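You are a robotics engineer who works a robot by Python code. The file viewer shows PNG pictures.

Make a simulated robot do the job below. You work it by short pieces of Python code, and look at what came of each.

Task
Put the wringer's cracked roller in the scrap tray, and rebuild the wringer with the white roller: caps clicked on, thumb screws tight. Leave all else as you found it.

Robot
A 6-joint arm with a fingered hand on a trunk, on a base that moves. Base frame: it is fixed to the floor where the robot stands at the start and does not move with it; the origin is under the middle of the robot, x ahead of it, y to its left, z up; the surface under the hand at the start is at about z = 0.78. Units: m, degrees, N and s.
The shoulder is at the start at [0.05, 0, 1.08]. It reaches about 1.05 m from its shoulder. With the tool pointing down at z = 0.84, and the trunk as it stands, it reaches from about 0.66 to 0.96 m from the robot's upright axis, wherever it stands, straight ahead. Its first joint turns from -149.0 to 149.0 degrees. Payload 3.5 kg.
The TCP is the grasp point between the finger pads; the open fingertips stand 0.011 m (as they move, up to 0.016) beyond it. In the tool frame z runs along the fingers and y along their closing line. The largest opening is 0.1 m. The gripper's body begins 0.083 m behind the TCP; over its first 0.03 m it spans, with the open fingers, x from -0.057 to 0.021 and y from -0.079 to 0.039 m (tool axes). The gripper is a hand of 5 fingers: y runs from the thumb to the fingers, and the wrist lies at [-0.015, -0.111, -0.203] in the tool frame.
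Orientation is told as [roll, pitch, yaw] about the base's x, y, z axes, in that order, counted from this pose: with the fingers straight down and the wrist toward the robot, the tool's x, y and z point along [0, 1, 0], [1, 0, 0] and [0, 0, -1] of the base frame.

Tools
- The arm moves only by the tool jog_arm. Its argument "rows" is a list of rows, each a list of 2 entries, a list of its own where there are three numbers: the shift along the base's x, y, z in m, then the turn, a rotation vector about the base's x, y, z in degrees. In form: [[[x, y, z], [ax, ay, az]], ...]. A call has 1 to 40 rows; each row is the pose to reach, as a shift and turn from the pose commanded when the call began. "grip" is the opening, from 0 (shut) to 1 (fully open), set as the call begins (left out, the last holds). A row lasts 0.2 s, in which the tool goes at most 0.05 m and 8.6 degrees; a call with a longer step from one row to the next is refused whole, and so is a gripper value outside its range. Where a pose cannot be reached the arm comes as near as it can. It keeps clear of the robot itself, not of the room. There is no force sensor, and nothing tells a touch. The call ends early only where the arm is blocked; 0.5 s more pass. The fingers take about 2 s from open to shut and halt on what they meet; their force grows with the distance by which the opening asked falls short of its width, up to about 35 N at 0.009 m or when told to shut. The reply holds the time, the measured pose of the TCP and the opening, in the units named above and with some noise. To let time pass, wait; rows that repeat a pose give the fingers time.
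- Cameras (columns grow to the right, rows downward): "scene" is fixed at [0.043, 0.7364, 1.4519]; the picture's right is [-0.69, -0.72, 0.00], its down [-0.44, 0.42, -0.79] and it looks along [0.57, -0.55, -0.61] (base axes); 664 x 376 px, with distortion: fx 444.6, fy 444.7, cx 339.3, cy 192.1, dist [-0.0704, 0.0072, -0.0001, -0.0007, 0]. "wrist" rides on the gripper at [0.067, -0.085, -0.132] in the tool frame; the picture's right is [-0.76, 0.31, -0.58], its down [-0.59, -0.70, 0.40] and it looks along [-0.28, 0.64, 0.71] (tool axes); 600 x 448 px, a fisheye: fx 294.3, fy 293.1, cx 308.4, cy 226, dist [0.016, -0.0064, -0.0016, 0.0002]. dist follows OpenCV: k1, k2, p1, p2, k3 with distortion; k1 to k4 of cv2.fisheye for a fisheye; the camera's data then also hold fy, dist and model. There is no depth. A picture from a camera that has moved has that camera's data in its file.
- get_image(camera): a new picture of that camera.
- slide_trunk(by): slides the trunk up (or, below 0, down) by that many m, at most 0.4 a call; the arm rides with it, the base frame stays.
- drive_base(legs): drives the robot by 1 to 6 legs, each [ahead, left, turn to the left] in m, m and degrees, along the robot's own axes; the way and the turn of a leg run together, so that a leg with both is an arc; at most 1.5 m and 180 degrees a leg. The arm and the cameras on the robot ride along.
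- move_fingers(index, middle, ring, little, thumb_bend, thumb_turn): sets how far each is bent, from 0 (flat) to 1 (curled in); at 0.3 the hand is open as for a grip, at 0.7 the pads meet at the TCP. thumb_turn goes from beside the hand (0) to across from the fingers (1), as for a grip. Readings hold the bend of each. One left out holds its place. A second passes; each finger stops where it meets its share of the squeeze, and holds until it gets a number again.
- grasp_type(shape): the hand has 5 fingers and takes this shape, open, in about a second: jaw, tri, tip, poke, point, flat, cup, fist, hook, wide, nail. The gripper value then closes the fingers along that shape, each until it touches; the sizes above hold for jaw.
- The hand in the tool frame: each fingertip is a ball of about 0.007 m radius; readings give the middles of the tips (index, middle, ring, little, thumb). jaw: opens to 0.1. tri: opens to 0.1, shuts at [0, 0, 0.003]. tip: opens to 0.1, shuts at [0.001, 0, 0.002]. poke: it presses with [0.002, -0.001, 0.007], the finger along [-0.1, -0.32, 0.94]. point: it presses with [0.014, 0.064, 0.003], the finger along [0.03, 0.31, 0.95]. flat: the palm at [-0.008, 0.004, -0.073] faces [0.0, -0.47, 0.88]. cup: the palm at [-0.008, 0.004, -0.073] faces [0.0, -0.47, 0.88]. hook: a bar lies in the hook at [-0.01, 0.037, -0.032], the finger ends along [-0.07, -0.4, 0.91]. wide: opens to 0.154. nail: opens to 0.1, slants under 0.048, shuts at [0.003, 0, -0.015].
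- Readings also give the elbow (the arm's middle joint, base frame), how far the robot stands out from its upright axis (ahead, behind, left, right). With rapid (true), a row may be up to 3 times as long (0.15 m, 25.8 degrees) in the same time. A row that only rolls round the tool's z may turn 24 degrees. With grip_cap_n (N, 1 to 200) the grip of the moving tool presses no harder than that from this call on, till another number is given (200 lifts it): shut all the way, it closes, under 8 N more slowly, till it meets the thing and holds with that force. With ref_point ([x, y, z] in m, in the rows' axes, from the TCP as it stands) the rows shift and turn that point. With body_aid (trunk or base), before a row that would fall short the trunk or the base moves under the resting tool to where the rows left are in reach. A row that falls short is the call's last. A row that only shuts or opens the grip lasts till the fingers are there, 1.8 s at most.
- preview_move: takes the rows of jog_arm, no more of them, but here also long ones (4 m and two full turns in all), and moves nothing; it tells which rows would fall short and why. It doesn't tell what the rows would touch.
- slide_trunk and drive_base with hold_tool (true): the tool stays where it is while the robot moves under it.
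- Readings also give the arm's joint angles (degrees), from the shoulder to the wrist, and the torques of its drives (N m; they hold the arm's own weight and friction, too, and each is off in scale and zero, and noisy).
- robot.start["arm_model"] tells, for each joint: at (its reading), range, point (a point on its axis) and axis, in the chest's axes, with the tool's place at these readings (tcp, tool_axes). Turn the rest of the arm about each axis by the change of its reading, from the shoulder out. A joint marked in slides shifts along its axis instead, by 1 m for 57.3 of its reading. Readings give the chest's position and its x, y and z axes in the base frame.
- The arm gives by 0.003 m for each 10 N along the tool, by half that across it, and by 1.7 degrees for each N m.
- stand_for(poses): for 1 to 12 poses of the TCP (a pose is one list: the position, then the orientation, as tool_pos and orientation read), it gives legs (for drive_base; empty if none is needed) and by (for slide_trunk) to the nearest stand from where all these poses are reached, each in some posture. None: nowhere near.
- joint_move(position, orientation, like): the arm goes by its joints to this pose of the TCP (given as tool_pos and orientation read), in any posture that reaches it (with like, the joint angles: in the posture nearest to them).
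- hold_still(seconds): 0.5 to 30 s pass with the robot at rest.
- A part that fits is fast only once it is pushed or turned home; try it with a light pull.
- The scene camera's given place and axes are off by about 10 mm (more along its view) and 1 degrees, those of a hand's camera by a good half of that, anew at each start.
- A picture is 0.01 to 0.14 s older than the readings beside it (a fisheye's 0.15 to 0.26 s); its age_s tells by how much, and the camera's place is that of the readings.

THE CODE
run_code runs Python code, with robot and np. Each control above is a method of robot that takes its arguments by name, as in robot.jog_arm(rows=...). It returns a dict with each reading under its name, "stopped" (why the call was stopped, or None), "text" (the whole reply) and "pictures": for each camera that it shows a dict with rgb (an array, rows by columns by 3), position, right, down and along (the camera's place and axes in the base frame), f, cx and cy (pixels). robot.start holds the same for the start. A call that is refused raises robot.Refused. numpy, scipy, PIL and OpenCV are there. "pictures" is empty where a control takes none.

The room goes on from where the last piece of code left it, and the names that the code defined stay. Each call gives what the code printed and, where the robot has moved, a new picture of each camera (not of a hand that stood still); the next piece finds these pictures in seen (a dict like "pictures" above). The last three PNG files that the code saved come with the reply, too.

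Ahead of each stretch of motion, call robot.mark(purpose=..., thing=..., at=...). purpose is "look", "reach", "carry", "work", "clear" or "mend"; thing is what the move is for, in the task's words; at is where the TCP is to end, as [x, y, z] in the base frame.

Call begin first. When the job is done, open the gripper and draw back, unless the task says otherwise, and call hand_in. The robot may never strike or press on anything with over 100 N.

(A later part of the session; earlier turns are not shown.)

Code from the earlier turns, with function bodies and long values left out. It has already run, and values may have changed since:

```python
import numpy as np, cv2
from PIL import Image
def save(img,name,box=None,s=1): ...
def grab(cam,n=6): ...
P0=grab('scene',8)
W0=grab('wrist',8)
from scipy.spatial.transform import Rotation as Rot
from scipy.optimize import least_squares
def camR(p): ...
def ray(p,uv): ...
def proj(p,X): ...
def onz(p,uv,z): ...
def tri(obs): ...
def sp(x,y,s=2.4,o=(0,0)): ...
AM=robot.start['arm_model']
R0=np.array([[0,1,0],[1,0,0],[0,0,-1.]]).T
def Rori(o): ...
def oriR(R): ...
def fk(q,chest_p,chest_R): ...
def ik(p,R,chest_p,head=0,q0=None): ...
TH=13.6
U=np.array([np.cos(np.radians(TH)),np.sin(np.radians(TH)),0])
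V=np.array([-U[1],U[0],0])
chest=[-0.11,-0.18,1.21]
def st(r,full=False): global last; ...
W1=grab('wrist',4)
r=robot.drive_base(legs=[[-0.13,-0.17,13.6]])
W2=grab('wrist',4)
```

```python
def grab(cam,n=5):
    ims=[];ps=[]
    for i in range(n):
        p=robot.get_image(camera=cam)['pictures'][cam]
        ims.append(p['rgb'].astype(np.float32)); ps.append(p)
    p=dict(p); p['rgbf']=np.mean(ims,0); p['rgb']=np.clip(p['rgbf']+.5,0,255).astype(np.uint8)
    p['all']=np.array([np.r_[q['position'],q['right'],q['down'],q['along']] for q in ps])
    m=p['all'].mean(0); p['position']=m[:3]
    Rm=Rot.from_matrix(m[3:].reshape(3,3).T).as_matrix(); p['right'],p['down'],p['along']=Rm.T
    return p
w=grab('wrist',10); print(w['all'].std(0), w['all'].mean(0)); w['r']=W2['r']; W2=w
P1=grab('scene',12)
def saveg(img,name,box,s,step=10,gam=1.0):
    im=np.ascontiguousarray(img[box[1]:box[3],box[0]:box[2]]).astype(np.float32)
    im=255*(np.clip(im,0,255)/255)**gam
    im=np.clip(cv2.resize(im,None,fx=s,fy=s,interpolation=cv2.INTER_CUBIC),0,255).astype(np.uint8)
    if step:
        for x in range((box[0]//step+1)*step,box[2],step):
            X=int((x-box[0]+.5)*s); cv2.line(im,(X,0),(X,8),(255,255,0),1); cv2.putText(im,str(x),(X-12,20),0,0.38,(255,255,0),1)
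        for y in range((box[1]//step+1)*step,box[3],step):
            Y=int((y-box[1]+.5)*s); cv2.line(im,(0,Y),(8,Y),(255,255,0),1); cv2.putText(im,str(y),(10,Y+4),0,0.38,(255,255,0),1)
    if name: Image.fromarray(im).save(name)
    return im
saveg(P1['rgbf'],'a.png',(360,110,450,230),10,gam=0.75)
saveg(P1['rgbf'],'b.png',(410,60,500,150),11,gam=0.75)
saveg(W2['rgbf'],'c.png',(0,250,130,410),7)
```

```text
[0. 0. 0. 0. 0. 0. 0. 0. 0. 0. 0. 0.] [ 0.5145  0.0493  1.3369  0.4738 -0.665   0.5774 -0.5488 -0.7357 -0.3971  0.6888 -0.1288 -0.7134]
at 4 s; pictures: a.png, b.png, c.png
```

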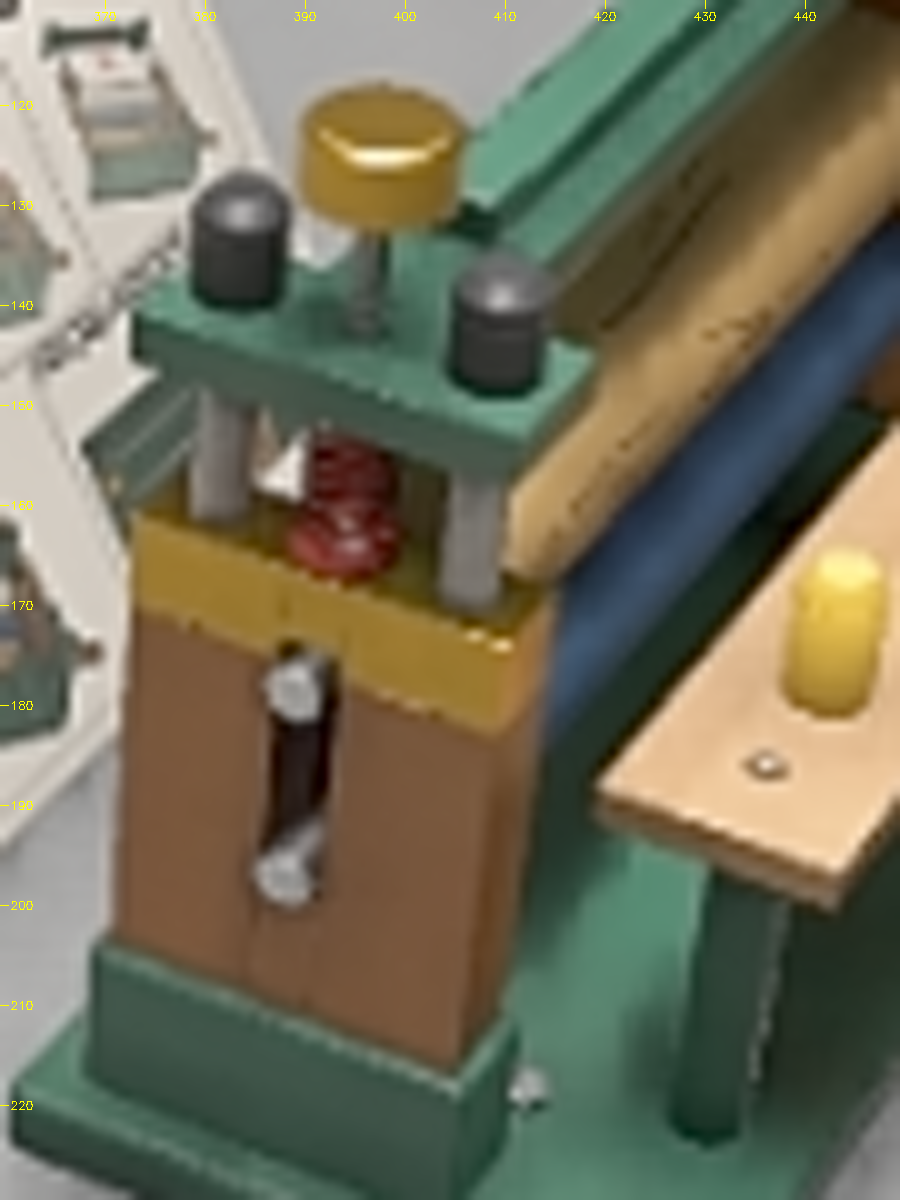

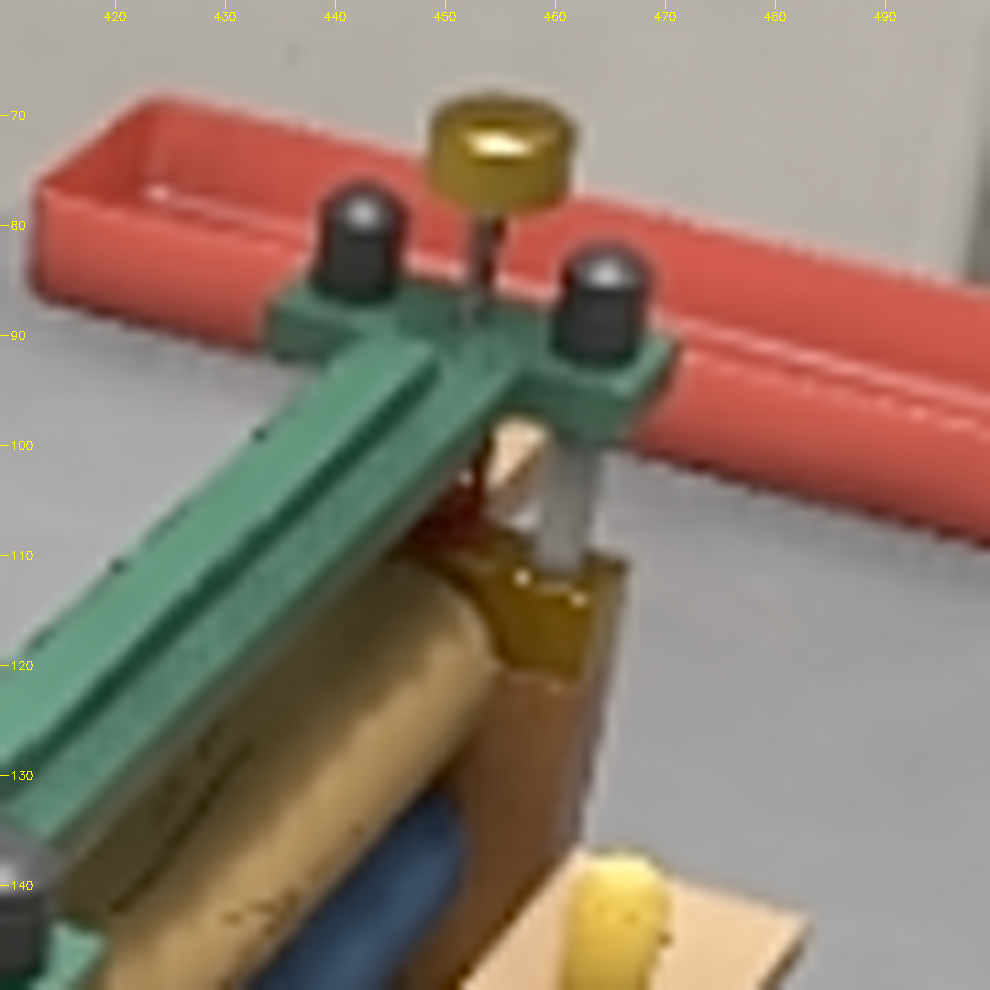

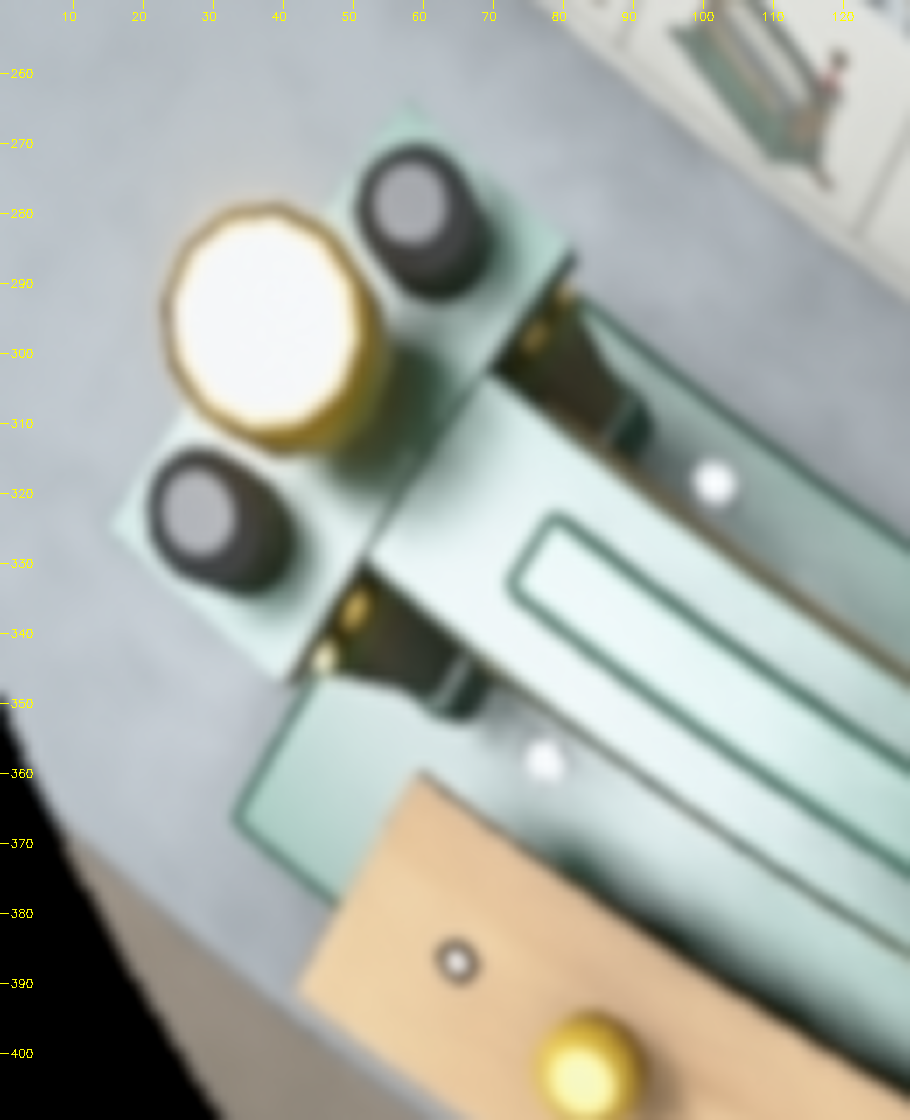

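```python
W0['r']=robot.start
for w in (W0,W1,W2):
    Rt=Rori(w['r']['orientation']); print(Rt.T@(w['position']-np.array(w['r']['tool_pos'])), (Rt.T@camR(w)).T.ravel())
    r=w['r']; a,B=fk(r['joint angles'],np.array(r['chest position']),np.array(r['chest axes']).T); print('   fk',a,r['tool_pos'],oriR(B), B.T@(w['position']-a))
saveg(W2['rgbf'],'a.png',(200,330,440,448),6)
saveg(P1['rgbf'],'b.png',(400,50,550,150),9)
saveg(W2['rgbf'],'c.png',(240,170,420,410),5)
```

```text
[ 0.0653 -0.0856 -0.1336] [-0.7569  0.3056 -0.5776 -0.5885 -0.7031  0.3991 -0.2842  0.6421  0.712 ]
   fk [0.7427 0.0134 1.0755] [0.7442, 0.015, 1.0746] [ 0.0278 -0.      0.0056] [ 0.0668 -0.0842 -0.1327]
[ 0.0659 -0.0833 -0.1322] [-0.7585  0.3066 -0.575  -0.5868 -0.7049  0.3983 -0.2833  0.6396  0.7146]
   fk [0.7425 0.0125 1.2057] [0.7436, 0.0147, 1.2048] [-0.0667  0.1059 -0.0268] [ 0.068  -0.0826 -0.1311]
[ 0.0667 -0.0845 -0.1321] [-0.7587  0.3067 -0.5747 -0.5871 -0.7043  0.3991 -0.2824  0.6402  0.7144]
   fk [0.6105 0.0009 1.2056] [0.6123, 0.0036, 1.205] [-0.0912  0.123  13.3354] [ 0.0691 -0.0825 -0.1313]
at 4 s; pictures: a.png, b.png, c.png
```

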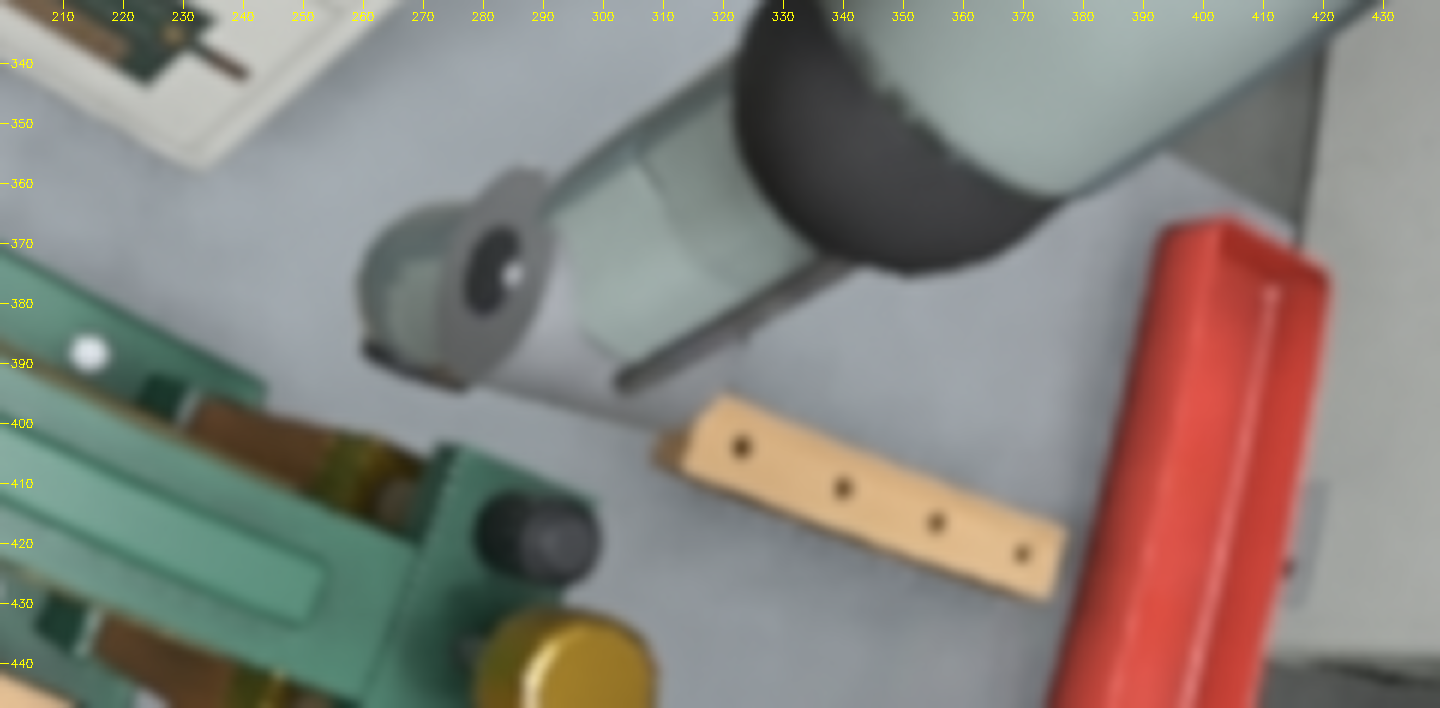

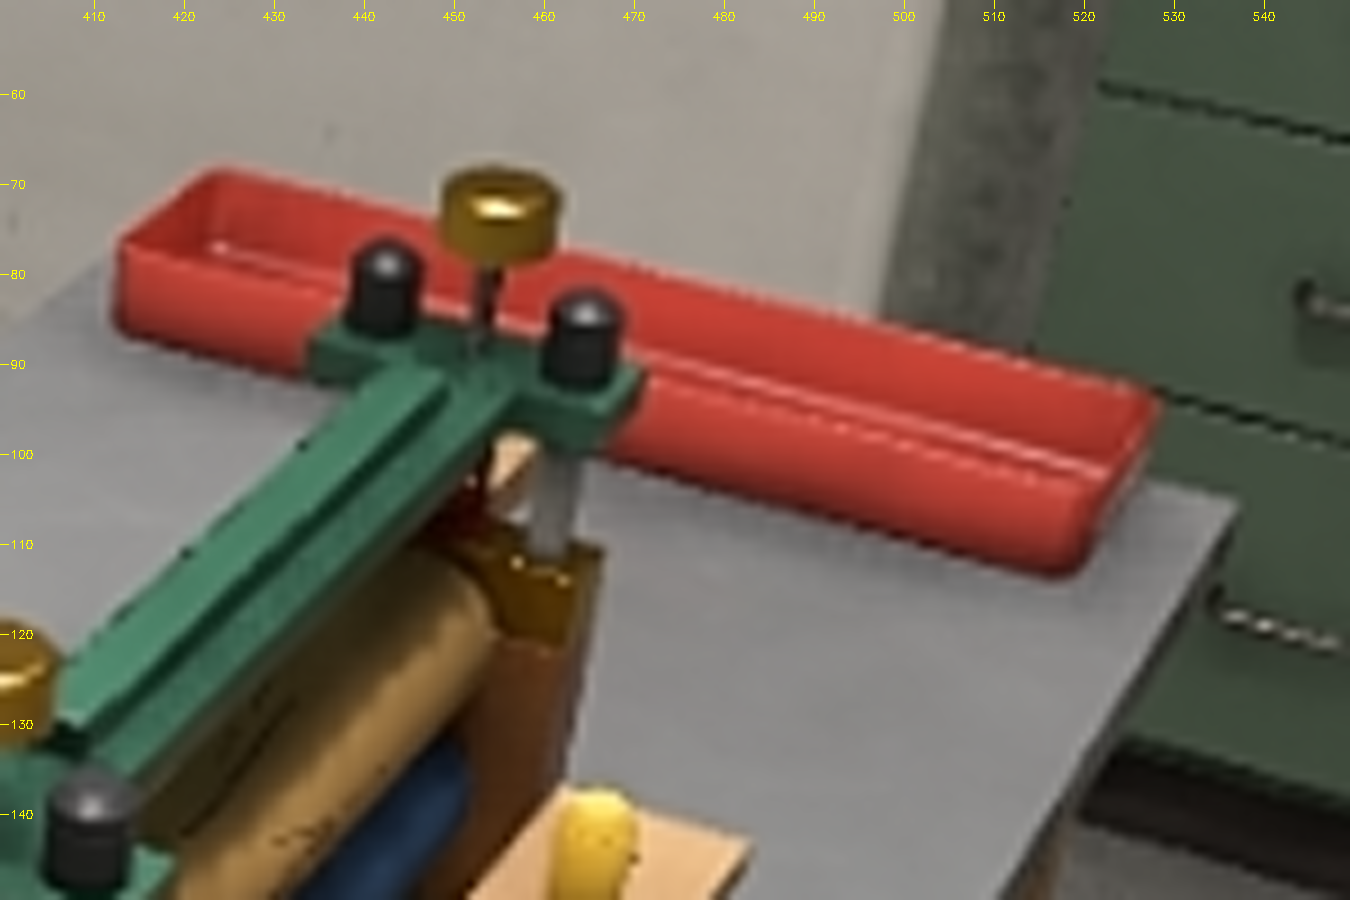

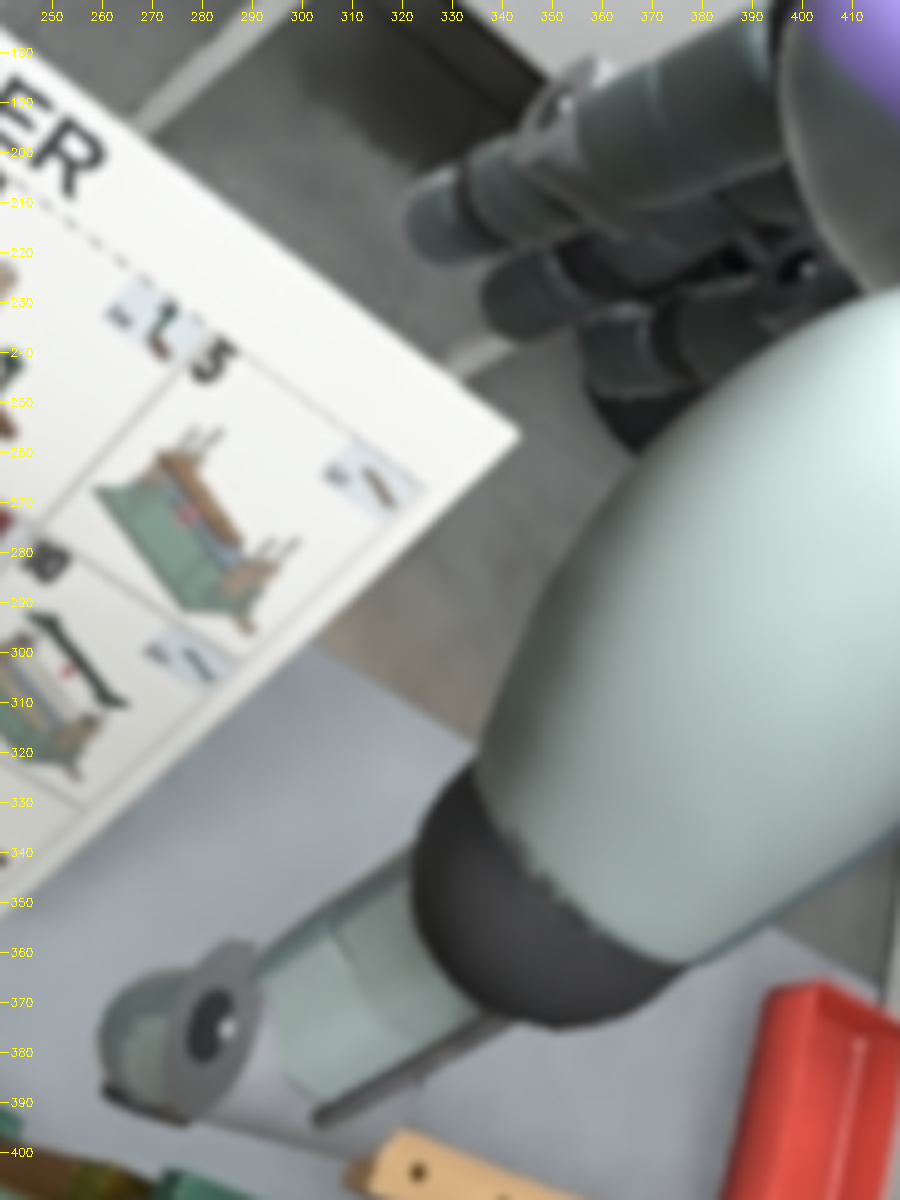

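```python
def corr(p,c):
    q=dict(p); R=camR(p); q['position']=p['position']+R@c[:3]
    R2=R@Rot.from_rotvec(c[3:6]).as_matrix(); q['right'],q['down'],q['along']=R2.T
    return q
MR=Rot.from_matrix([Rori(w['r']['orientation']).T@camR(w) for w in (W0,W1,W2)]).mean().as_matrix()
MP=np.array([0.0666,-0.0848,-0.1323])
def toolcam():
    q={k:W2[k] for k in ('f','fy','cx','cy','dist','model')}; q['position']=MP.copy(); q['right'],q['down'],q['along']=MR.T; return q
ft=np.array(robot.start['fingertips']); print(proj(toolcam(),ft))
sift=cv2.SIFT_create(contrastThreshold=0.02)
handmask=np.ones((448,600),np.uint8)*255
cv2.fillPoly(handmask,[np.array([[315,200],[395,150],[440,150],[600,230],[600,448],[520,448],[500,400],[450,335],[380,375],[320,408],[250,400],[252,360],[315,335],[335,280],[350,255],[315,230]])],0)
circ=np.zeros_like(handmask); cv2.circle(circ,(308,226),318,255,-1); handmask&=circ
def feats(w):
    if 'kp' not in w:
        g=cv2.resize(cv2.cvtColor(w['rgb'],cv2.COLOR_RGB2GRAY),None,fx=2,fy=2,interpolation=cv2.INTER_CUBIC)
        k,d=sift.detectAndCompute(g,cv2.resize(handmask,None,fx=2,fy=2,interpolation=0))
        w['kp']=(np.array([x.pt for x in k])-0.25+.5)/2-.5; w['de']=d
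    return w['kp'],w['de']
def tri2(a,b,ua,ub):
    da=ray(a,ua).reshape(-1,3); db=ray(b,ub).reshape(-1,3); o=b['position']-a['position']
    c=(da*db).sum(1); den=np.maximum(1-c*c,1e-9)
    s=((da@o)-c*(db@o))/den; t=(c*(da@o)-(db@o))/den
    return (a['position']+da*s[:,None]+b['position']+db*t[:,None])/2,s,t
def match(a,b,thr=5):
    ka,da=feats(a); kb,db=feats(b)
    m=cv2.BFMatcher().knnMatch(da,db,k=2); m=[x[0] for x in m if x[0].distance<0.72*x[1].distance]
    if len(m)<3: return np.zeros((0,2)),np.zeros((0,2))
    ua=ka[[x.queryIdx for x in m]]; ub=kb[[x.trainIdx for x in m]]
    X,s,t=tri2(a,b,ua,ub); e=np.linalg.norm(proj(a,X)-ua,axis=1)
    ok=(e<thr)&(s>0.05)&(t>0.05)&(s<6)
    return ua[ok],ub[ok]
PAIRS=[]
for a,b in ((W0,W1),(W1,W2),(W0,W2)):
    ua,ub=match(a,b); print(len(ua)); PAIRS.append((a,b,ua,ub))
saveg(P1['rgbf'],'a.png',(230,45,380,255),5)
saveg(W2['rgbf'],'b.png',(0,70,170,250),6)
saveg(P1['rgbf'],'c.png',(110,220,370,376),5)
```

```text
[[327.353  211.3378]
 [341.1801 226.7092]
 [362.7709 238.596 ]
 [396.7212 241.569 ]
 [269.5191 374.7838]]
388
305
207
at 4 s; pictures: a.png, b.png, c.png
```

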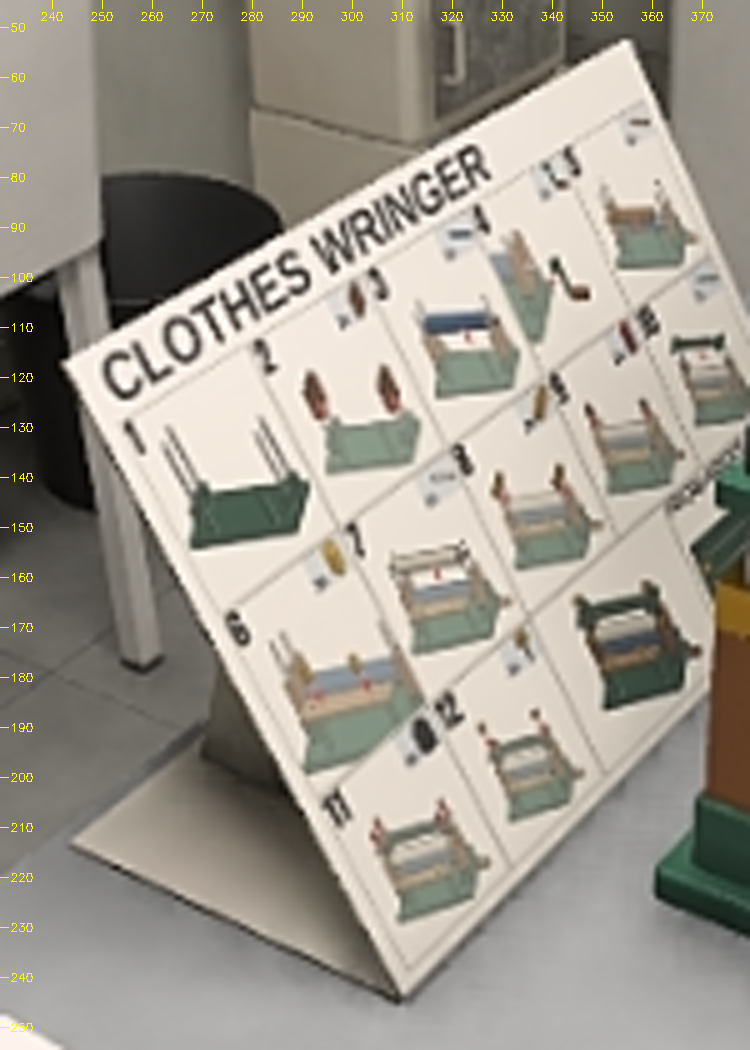

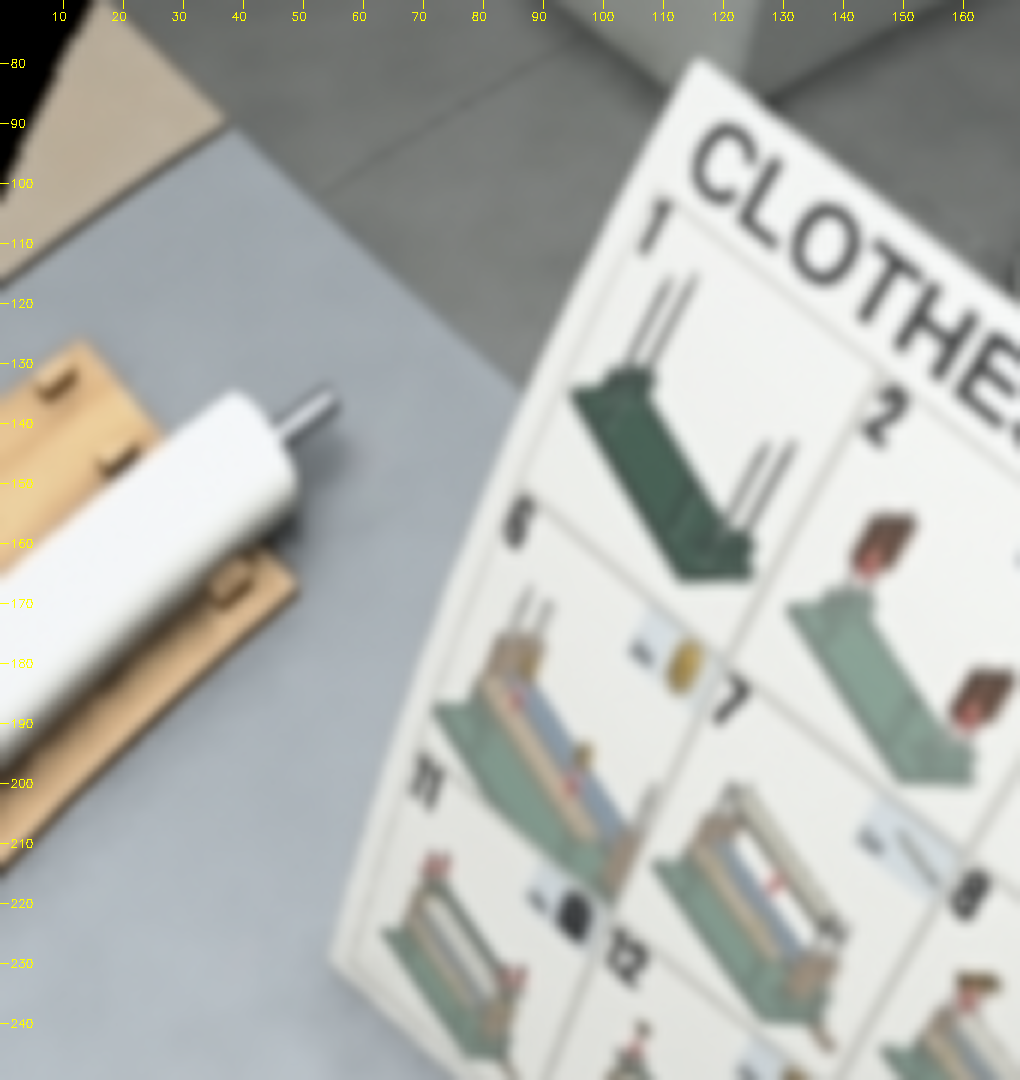

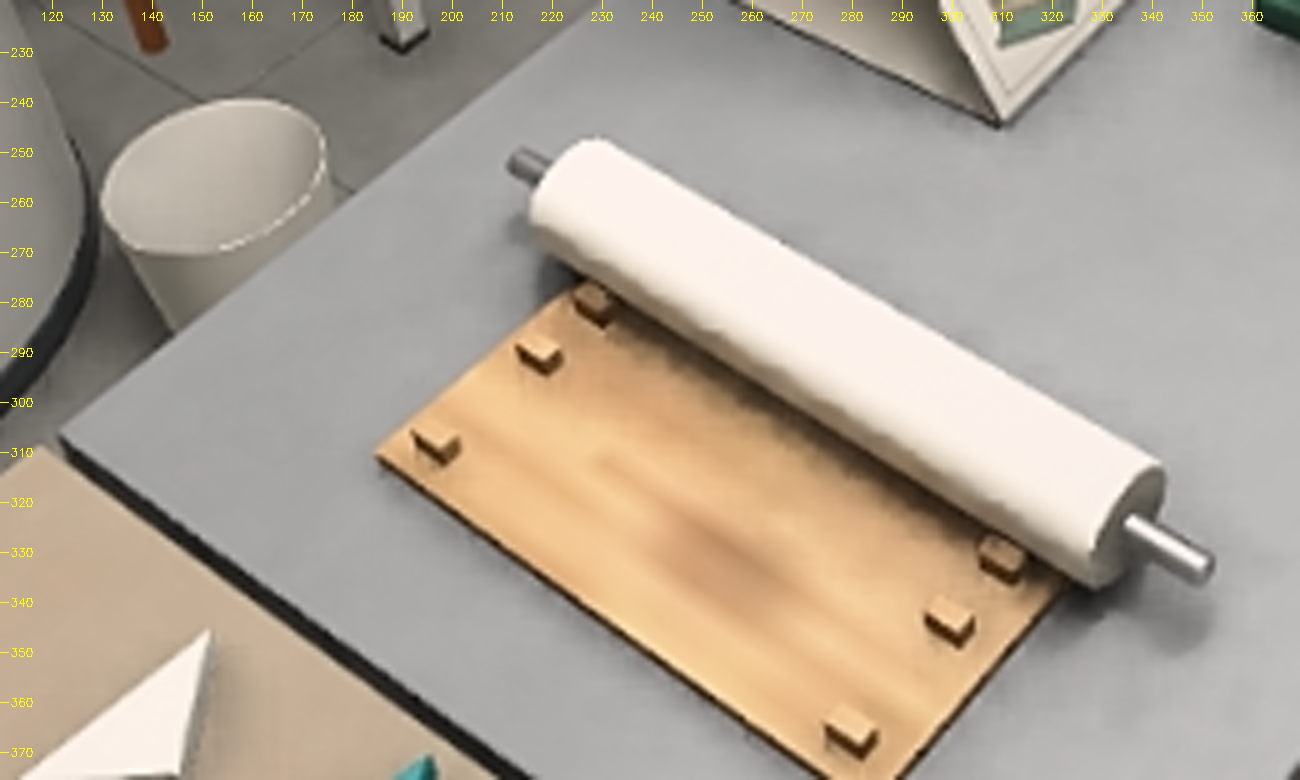

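```python
PT={'signTL':[(P1,(241.9,116.9)),(W2,(115.5,79.2))],
'signTR':[(P1,(355.1,52.1)),(W2,(343.7,256.5)),(W1,sp(735,747))],
'signBL':[(P1,(310.3,243.9)),(W2,(54.3,229.8))],
'tabFL':[(P1,(121.5,306.3)),(W2,(38.5,90.7))],
'rackFL':[(P1,(184.5,310.1)),(W2,(13.2,126))],
'axleF':[(P1,(212.5,251.3)),(W2,(55,135.7))],
'knobL':[(P1,(397.7,121.9)),(W2,(37.1,295.5))],
'capLB':[(P1,(383.7,128.7)),(W2,(58.1,278.5))],
'capLF':[(P1,(409.9,136.5)),(W2,(27.8,322.9))],
'bscrew':[(P1,(436.2,185.8)),(W2,(64.8,386.8))],
'bBL':[(P1,(419.3,188.5)),(W2,(59.5,359.8))],
'bFL':[(P1,(442.8,197.3)),(W2,(41.8,390.9))],
'rivet':[(P1,(412.2,218.2)),(W2,(77.4,358.2))],
'capRB':[(P1,(442.5,77.4)),(W2,(292.2,419.5))],
'knobR':[(P1,(455.1,70.6)),(W2,(298.2,444.5))],
'plBL':[(P1,(372.8,140.8)),(W2,(57.8,263.8))],
'plFL':[(P1,(411.2,154)),(W2,(15.2,324.5))],
'plFR':[(P1,(419.2,144.5)),(W2,(40.9,347.4))],
'trayA':[(P1,(412.6,76.5)),(W2,(403.2,365.8))],
'trayB':[(P1,(423.7,68.2)),(W2,(421.5,374.8))],
'h1':[(W0,sp(864,1044)),(W1,sp(760,1027)),(W2,(323.1,403.9))],
'h2':[(W0,sp(911,1042)),(W1,sp(805,1029)),(W2,(340.1,410.8))],
'h3':[(W0,sp(951,1040)),(W1,sp(846,1030)),(W2,(355.6,416.7))],
'h4':[(W0,sp(987,1038)),(W1,sp(883,1030)),(W2,(369.9,421.8))],
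}
TIPS=[(ft[0],(330,212.5)),(ft[1],(345.5,228.5)),(ft[2],(365,239.5)),(ft[4],(274.5,378.5))]
CW=np.zeros(6); CS=np.zeros(6)
def C(p,cw=None,cs=None):
    return corr(p,(CW if cw is None else cw) if p['model']=='fisheye' else (CS if cs is None else cs))
def ba(tipw=0.5,verbose=True):
    global CW,CS
    def f(x):
        cw,cs=x[:6],x[6:12]; res=[cw[:3]/0.005,cw[3:]/0.01,cs[:3]/0.012,cs[3:]/0.017]
        for k,obs in PT.items():
            o=[(C(p,cw,cs),uv) for p,uv in obs]; X,_=tri(o)
            res+= [(proj(p,X)-np.array(uv))/0.6 for p,uv in o]
        for a,b,ua,ub in PAIRS:
            if len(ua)==0: continue
            A,B=C(a,cw,cs),C(b,cw,cs); X,s,t=tri2(A,B,ua,ub); wgt=min(1,np.sqrt(30/len(ua)))
            res+=[wgt*(proj(A,X)-ua).ravel()/0.5,wgt*(proj(B,X)-ub).ravel()/0.5]
        tc=corr(toolcam(),cw)
        for X,uv in TIPS: res.append(tipw*(proj(tc,X)-np.array(uv)))
        return np.concatenate(res)
    s=least_squares(f,np.r_[CW,CS],loss='soft_l1',x_scale=0.005)
    CW,CS=s.x[:6],s.x[6:12]
    sd=np.sqrt(np.diag(np.linalg.inv(s.jac.T@s.jac)))
    print('CW',CW[:3]*1000,np.degrees(CW[3:]),'sd',sd[:3]*1000,np.degrees(sd[3:6])); print('CS',CS[:3]*1000,np.degrees(CS[3:]),'cost',s.cost)
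    print('tips',[np.round(proj(corr(toolcam(),CW),X)-np.array(uv),1) for X,uv in TIPS])
    if verbose:
        for k,obs in PT.items():
            X,e=tri([(C(p),uv) for p,uv in obs]); print(k,X,'uv',np.round([X@U,X@V],4),np.round(np.ravel(e),1))
ba()
```

```text
CW [-4.2084 -2.3751  0.5638] [-0.435   0.8642  1.0222] sd [0.9399 0.8653 2.0423] [0.0902 0.0742 0.1308]
CS [-20.2566   3.8705   3.7062] [0.1247 1.8255 0.8333] cost 108.69630985416873
tips [array([-1.1, -0.4]), array([-2.8, -1.3]), array([-0.7, -0.9]), array([ 2.2, -0.5])]
signTL [0.7241 0.3345 1.0418] uv [0.7824 0.1549] [ 0.2  0.2  0.2 -0.3]
signTR [ 0.8087 -0.0762  1.0439] uv [ 0.7681 -0.2643] [-0.1 -0.1  0.3  0.3 -0.4  0. ]
signBL [0.5773 0.3021 0.7829] uv [0.6322 0.1579] [-0. -0. -0.  0.]
tabFL [0.7129 0.6632 0.7724] uv [0.8488 0.477 ] [-0.2 -0.2 -0.1  0.2]
rackFL [0.6131 0.5835 0.7814] uv [0.7331 0.423 ] [ 0.  0.  0. -0.]
axleF [0.6805 0.4734 0.8078] uv [0.7727 0.3001] [ 0.3  0.2  0.1 -0.3]
knobL [0.495  0.1445 1.0469] uv [0.5151 0.024 ] [ 0.  0.  0. -0.]
capLB [0.5224 0.1501 1.0236] uv [0.543 0.023] [ 0.   0.   0.  -0.1]
capLF [0.4679 0.1386 1.0243] uv [0.4873 0.0247] [ 0.1  0.   0.  -0.1]
bscrew [0.4288 0.079  0.8983] uv [ 0.4353 -0.024 ] [-0.1 -0.  -0.   0.1]
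bBL [0.4503 0.1081 0.8953] uv [ 0.4631 -0.0008] [-0.  -0.  -0.   0.1]
bFL [0.3982 0.0984 0.8957] uv [0.4101 0.002 ] [ 0.2 -0.   0.  -0.3]
rivet [0.4624 0.1002 0.802 ] uv [ 0.473  -0.0113] [-0.2 -0.  -0.   0.2]
capRB [ 0.5811 -0.139   1.0261] uv [ 0.5321 -0.2717] [-0.  0.  0.  0.]
knobR [ 0.5556 -0.1485  1.0482] uv [ 0.5051 -0.275 ] [ 0.1 -0.  -0.  -0.2]
plBL [0.5323 0.1696 1.0007] uv [0.5573 0.0397] [-0.2 -0.1 -0.1  0.4]
plFL [0.4508 0.1535 1.    ] uv [0.4742 0.0432] [-0.1 -0.  -0.   0.2]
plFR [0.4588 0.1173 1.0016] uv [0.4736 0.0061] [ 0.  0.  0. -0.]
trayA [ 0.9173 -0.507   0.8185] uv [ 0.7724 -0.7084] [ 0.4  0.1 -0.  -0.5]
trayB [ 0.9386 -0.6007  0.8178] uv [ 0.7711 -0.8045] [-0.2 -0.   0.   0.2]
h1 [ 0.695  -0.321   0.8118] uv [ 0.6001 -0.4754] [ 0.2  0.1 -0.2 -0.1  0.  -0. ]
h2 [ 0.7056 -0.3722  0.8113] uv [ 0.5983 -0.5277] [-0.   0.2 -0.  -0.1  0.1 -0.1]
h3 [ 0.7158 -0.4234  0.8104] uv [ 0.5962 -0.5798] [ 0.1  0.1 -0.1 -0.1  0.  -0. ]
h4 [ 0.7255 -0.4729  0.8115] uv [ 0.594  -0.6302] [ 0.1 -0.  -0.1  0.  -0.  -0. ]
at 4 s; pictures: none, as the robot has not moved
```

```python
def toolpose(w):
    Rt=camR(w)@MR.T; return w['position']-Rt@MP, Rt
CMD=dict(p=toolpose(W2)[0],R=toolpose(W2)[1])
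print(CMD['p'],oriR(CMD['R']))
def Ry(yaw): return Rori([0,0,yaw])
VIEWS=[W0,W1,W2]; MOUNT=[]
def rows_from(poses):
    return [[list(map(float,p-CMD['p'])),list(map(float,np.degrees(Rot.from_matrix(R@CMD['R'].T).as_rotvec())))] for p,R in poses]
def send(poses,**kw):
    out=None
    while poses:
        part,poses=poses[:40],poses[40:]
        out=robot.jog_arm(rows=rows_from(part),**kw); kw.pop('grip',None)
        CMD['p'],CMD['R']=np.array(part[-1][0],float),part[-1][1].copy()
        if out['stopped']:
            print('STOPPED',out['text']); break
    st(out); return out
def path(wps,step=0.04,ang=8.0,rnd=0.03,ease=True):
    # wps: (pos, yaw or R[, step]) ; corners rounded, ends eased
    P=[CMD['p']]; Rs=[CMD['R']]; S=[]
    for w in wps:
        P.append(np.array(w[0],float)); Rs.append(Rs[-1] if w[1] is None else (Ry(w[1]) if np.ndim(w[1])==0 else w[1])); S.append(w[2] if len(w)>2 else step)
    rv=[Rot.from_matrix(Rs[i+1]@Rs[i].T).as_rotvec() for i in range(len(S))]
    L=[np.linalg.norm(P[i+1]-P[i]) for i in range(len(S))]
    N=[max(L[i]/S[i],np.degrees(np.linalg.norm(rv[i]))/ang,1e-6) for i in range(len(S))]
    T=np.r_[0,np.cumsum(N)]
    def at(t):
        i=min(np.searchsorted(T,t,side='right')-1,len(S)-1); f=(t-T[i])/N[i]
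        p=P[i]+(P[i+1]-P[i])*f
        for c in range(1,len(S)):
            if L[c-1]<1e-6 or L[c]<1e-6: continue
            d=min(rnd,L[c-1]*0.45,L[c]*0.45)
            if c==i+1: s=(f-1)*L[i]
            elif c==i: s=f*L[i]
            else: continue
            if abs(s)<d:
                a=(P[c]-P[c-1])/L[c-1]; b=(P[c+1]-P[c])/L[c]; u=(s+d)/(2*d)
                p=(1-u)**2*(P[c]-a*d)+2*u*(1-u)*P[c]+u*u*(P[c]+b*d)
        return p,Rot.from_rotvec(rv[i]*f).as_matrix()@Rs[i]
    tot=T[-1]
    if ease and tot>2.5:
        n=int(np.ceil(tot+1)); wgt=np.ones(n); wgt[0]=wgt[-1]=0.5
    else:
        n=max(1,int(np.ceil(tot-1e-6))); wgt=np.ones(n)
    ts=np.cumsum(wgt)/wgt.sum()*tot
    return [at(min(t,tot)) for t in ts]
def go(wps,step=0.04,ang=8.0,rnd=0.03,**kw): return send(path(wps,step,ang,rnd),**kw)
def look(n=4,keep=True):
    w=grab('wrist',n); w['r']=last
    p,R=toolpose(w); w['tp'],w['tR']=p,R
    Rt=Rori(last['orientation']); MOUNT.append((Rt.T@(w['position']-np.array(last['tool_pos'])),Rt.T@camR(w)))
    print('tool(cam)',p,np.round(oriR(R),2),' minus cmd mm',np.round((p-CMD['p'])*1000,1),np.round(np.degrees(Rot.from_matrix(R@CMD['R'].T).as_rotvec()),2))
    if keep: VIEWS.append(w)
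    return w
def gripat(open_):  # fingers only
    return send([(CMD['p'],CMD['R'])],grip=open_)
KL=np.array([0.495,0.1445,1.047])
ps=path([(KL+[0,0,0.065],-80)])
print(robot.preview_move(rows=rows_from(ps))['text'])
r=robot.grasp_type(shape='tri'); print(r['fingertips'],r['bend'],r['finger_gap'])
r=send(ps,grip=0.6); print(r['fingertips'],r['bend'])
W3=look()
save(W3['rgb'],'a.png',None,2.4)
```

```text
[0.6124 0.0039 1.2047] [-0.1343  0.0357 13.4063]
every row is in reach
fingertips at the last pose, as now bent (base frame): [[0.509, 0.089, 1.113], [0.492, 0.084, 1.109], [0.475, 0.081, 1.113], [0.46, 0.082, 1.134], [0.483, 0.199, 1.11]]
[[0.0074, 0.0547, -0.0002], [-0.0094, 0.0572, 0.0048], [-0.0243, -0.0155, -0.0357], [-0.0348, -0.0128, -0.041], [0.0, -0.0577, 0.0033]] [0.31, 0.3, 0.91, 0.9, 0.29, 0.98] 0.0996
t 8.6 pos [0.4943, 0.1429, 1.114] ori [0.3, 0.0, -80.0] gap 0.059 q [-25.6, 99.2, 0.0, 11.2, -35.3, -114.3, 108.5] stopped None
[[0.0093, 0.0373, 0.0032], [-0.0089, 0.0371, 0.0036], [-0.0239, -0.0169, -0.0413], [-0.0323, -0.0156, -0.0494], [-0.0001, -0.0377, 0.0025]] [0.46, 0.46, 0.94, 0.96, 0.47, 1.0]
tool(cam) [0.4933 0.1416 1.1141] [  0.09   0.   -79.97]  minus cmd mm [-1.7 -2.9  2.1] [ 0.02 -0.09  0.03]
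at 9 s; pictures: scene, wrist, a.png
```

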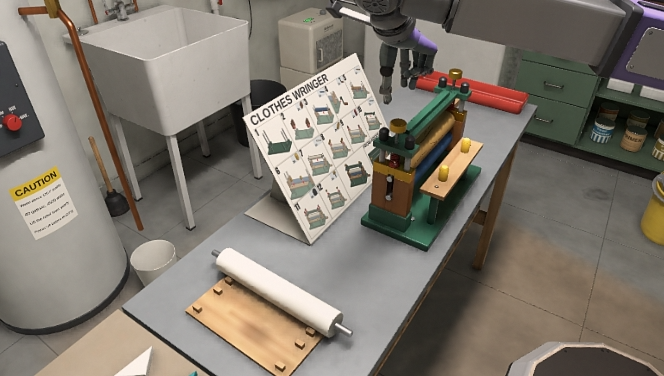

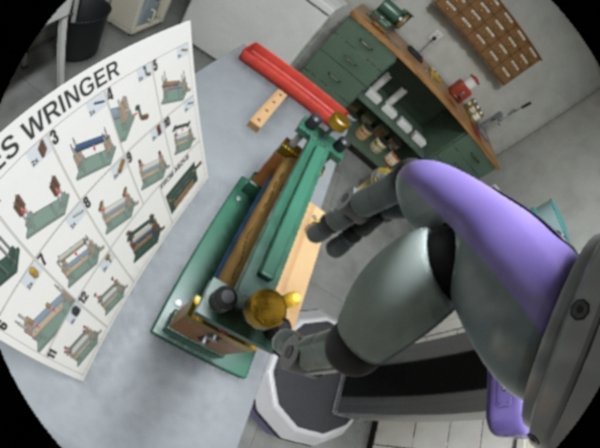

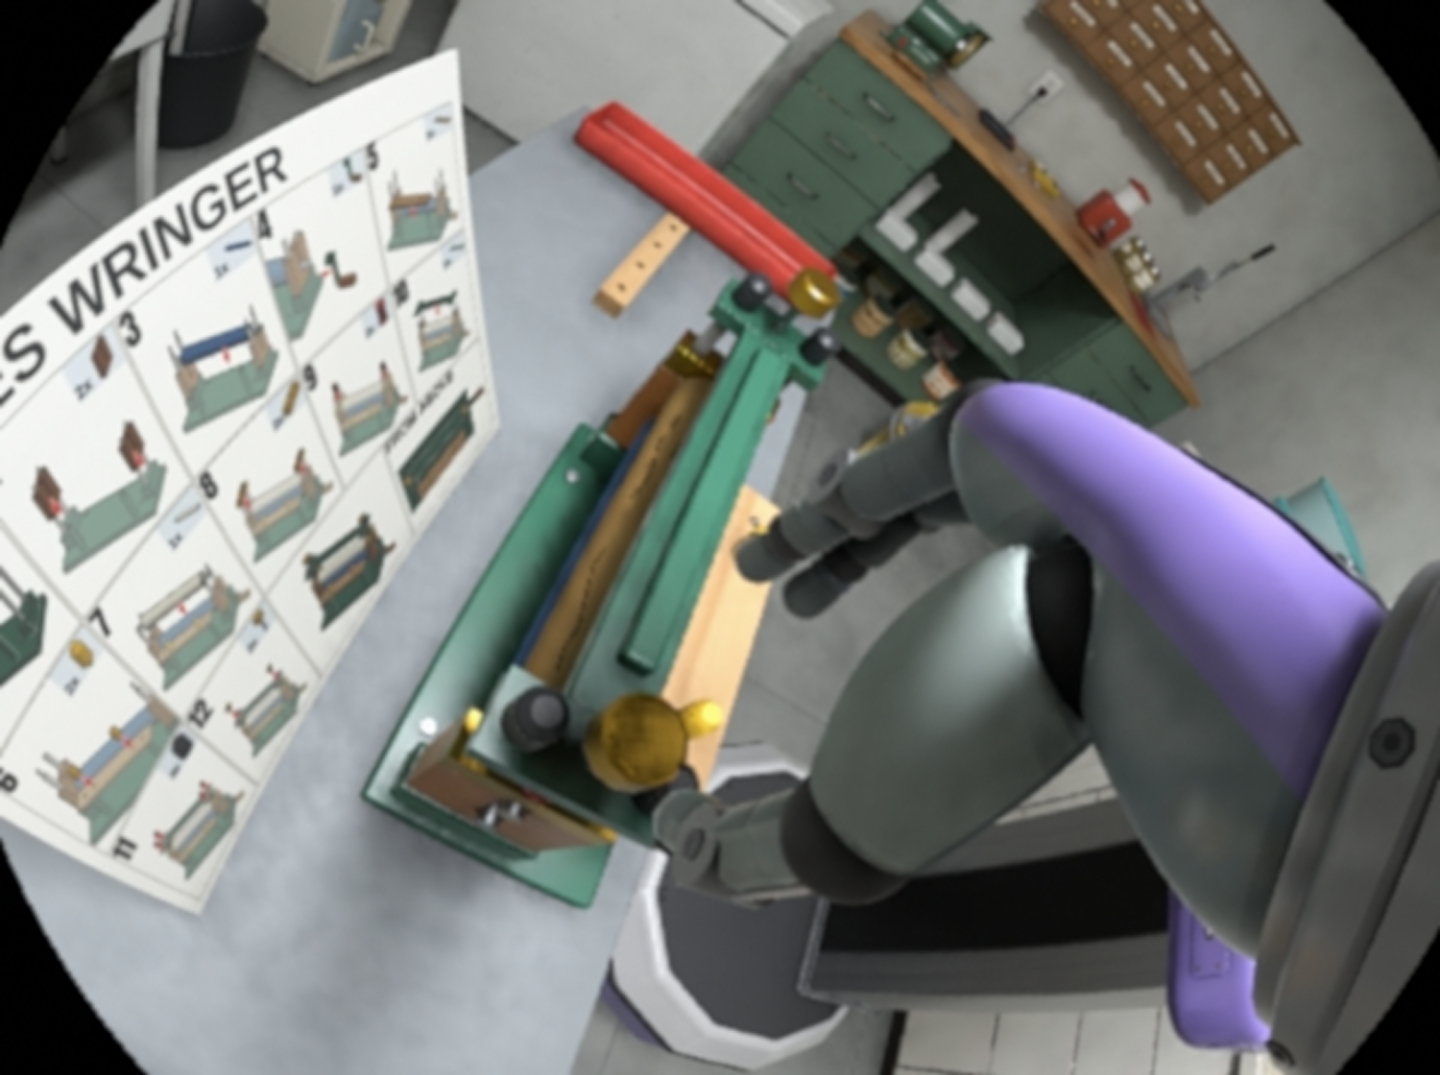

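```python
def fkr(r):
    a,B=fk(r['joint angles'],np.array(r['chest position']),np.array(r['chest axes']).T); return a,oriR(B)
print(fkr(last), last['chest position'], last['robot x, y, heading'])
saveg(W3['rgbf'],'a.png',(140,255,320,390),7,gam=0.75)
saveg(W3['rgbf'],'b.png',(225,30,365,190),7,gam=0.8)
for a in (W0,W1,W2):
    ua,ub=match(C(a),C(W3)); print(len(ua)); PAIRS.append((a,W3,ua,ub))
for k in PT:
    X,e=tri([(C(p),uv) for p,uv in PT[k]]); print(k,np.round(proj(C(W3),X),1))
print(proj(corr(toolcam(),CW),np.array(last['fingertips'])))
saveg(W3['rgbf'],'c.png',(250,190,380,390),5,gam=0.7)
```

```text
(array([0.493 , 0.1404, 1.1158]), array([  0.2782,   0.102 , -80.0591])) [-0.1085, -0.1828, 1.2107] [-0.1094, -0.1818, 13.4]
21
21
72
signTL [-104.9  256. ]
signTR [183.6  16.6]
signBL [ 76.4 377.7]
tabFL [-78.2 454.8]
rackFL [-24.  481.5]
axleF [-39.1 404.8]
knobL [256.8 307.1]
capLB [214.9 295.4]
capLF [272.6 326.5]
bscrew [270.  321.4]
bBL [245.5 328.9]
bFL [279.1 346.4]
rivet [218.1 326.6]
capRB [312.4 114.9]
knobR [336.7 115.8]
plBL [184.2 309.8]
plFL [265.9 353.6]
plFR [278.8 317.9]
trayA [240.6  46.1]
trayB [253.4  38.5]
h1 [256.5 116. ]
h2 [264.6 106.7]
h3 [272.   98.7]
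h4 [278.8  91.4]
[[314.8858 229.9343]
 [335.0079 245.7322]
 [391.1507 313.2101]
 [414.8241 314.371 ]
 [290.125  343.2031]]
at 9 s; pictures: a.png, b.png, c.png
```

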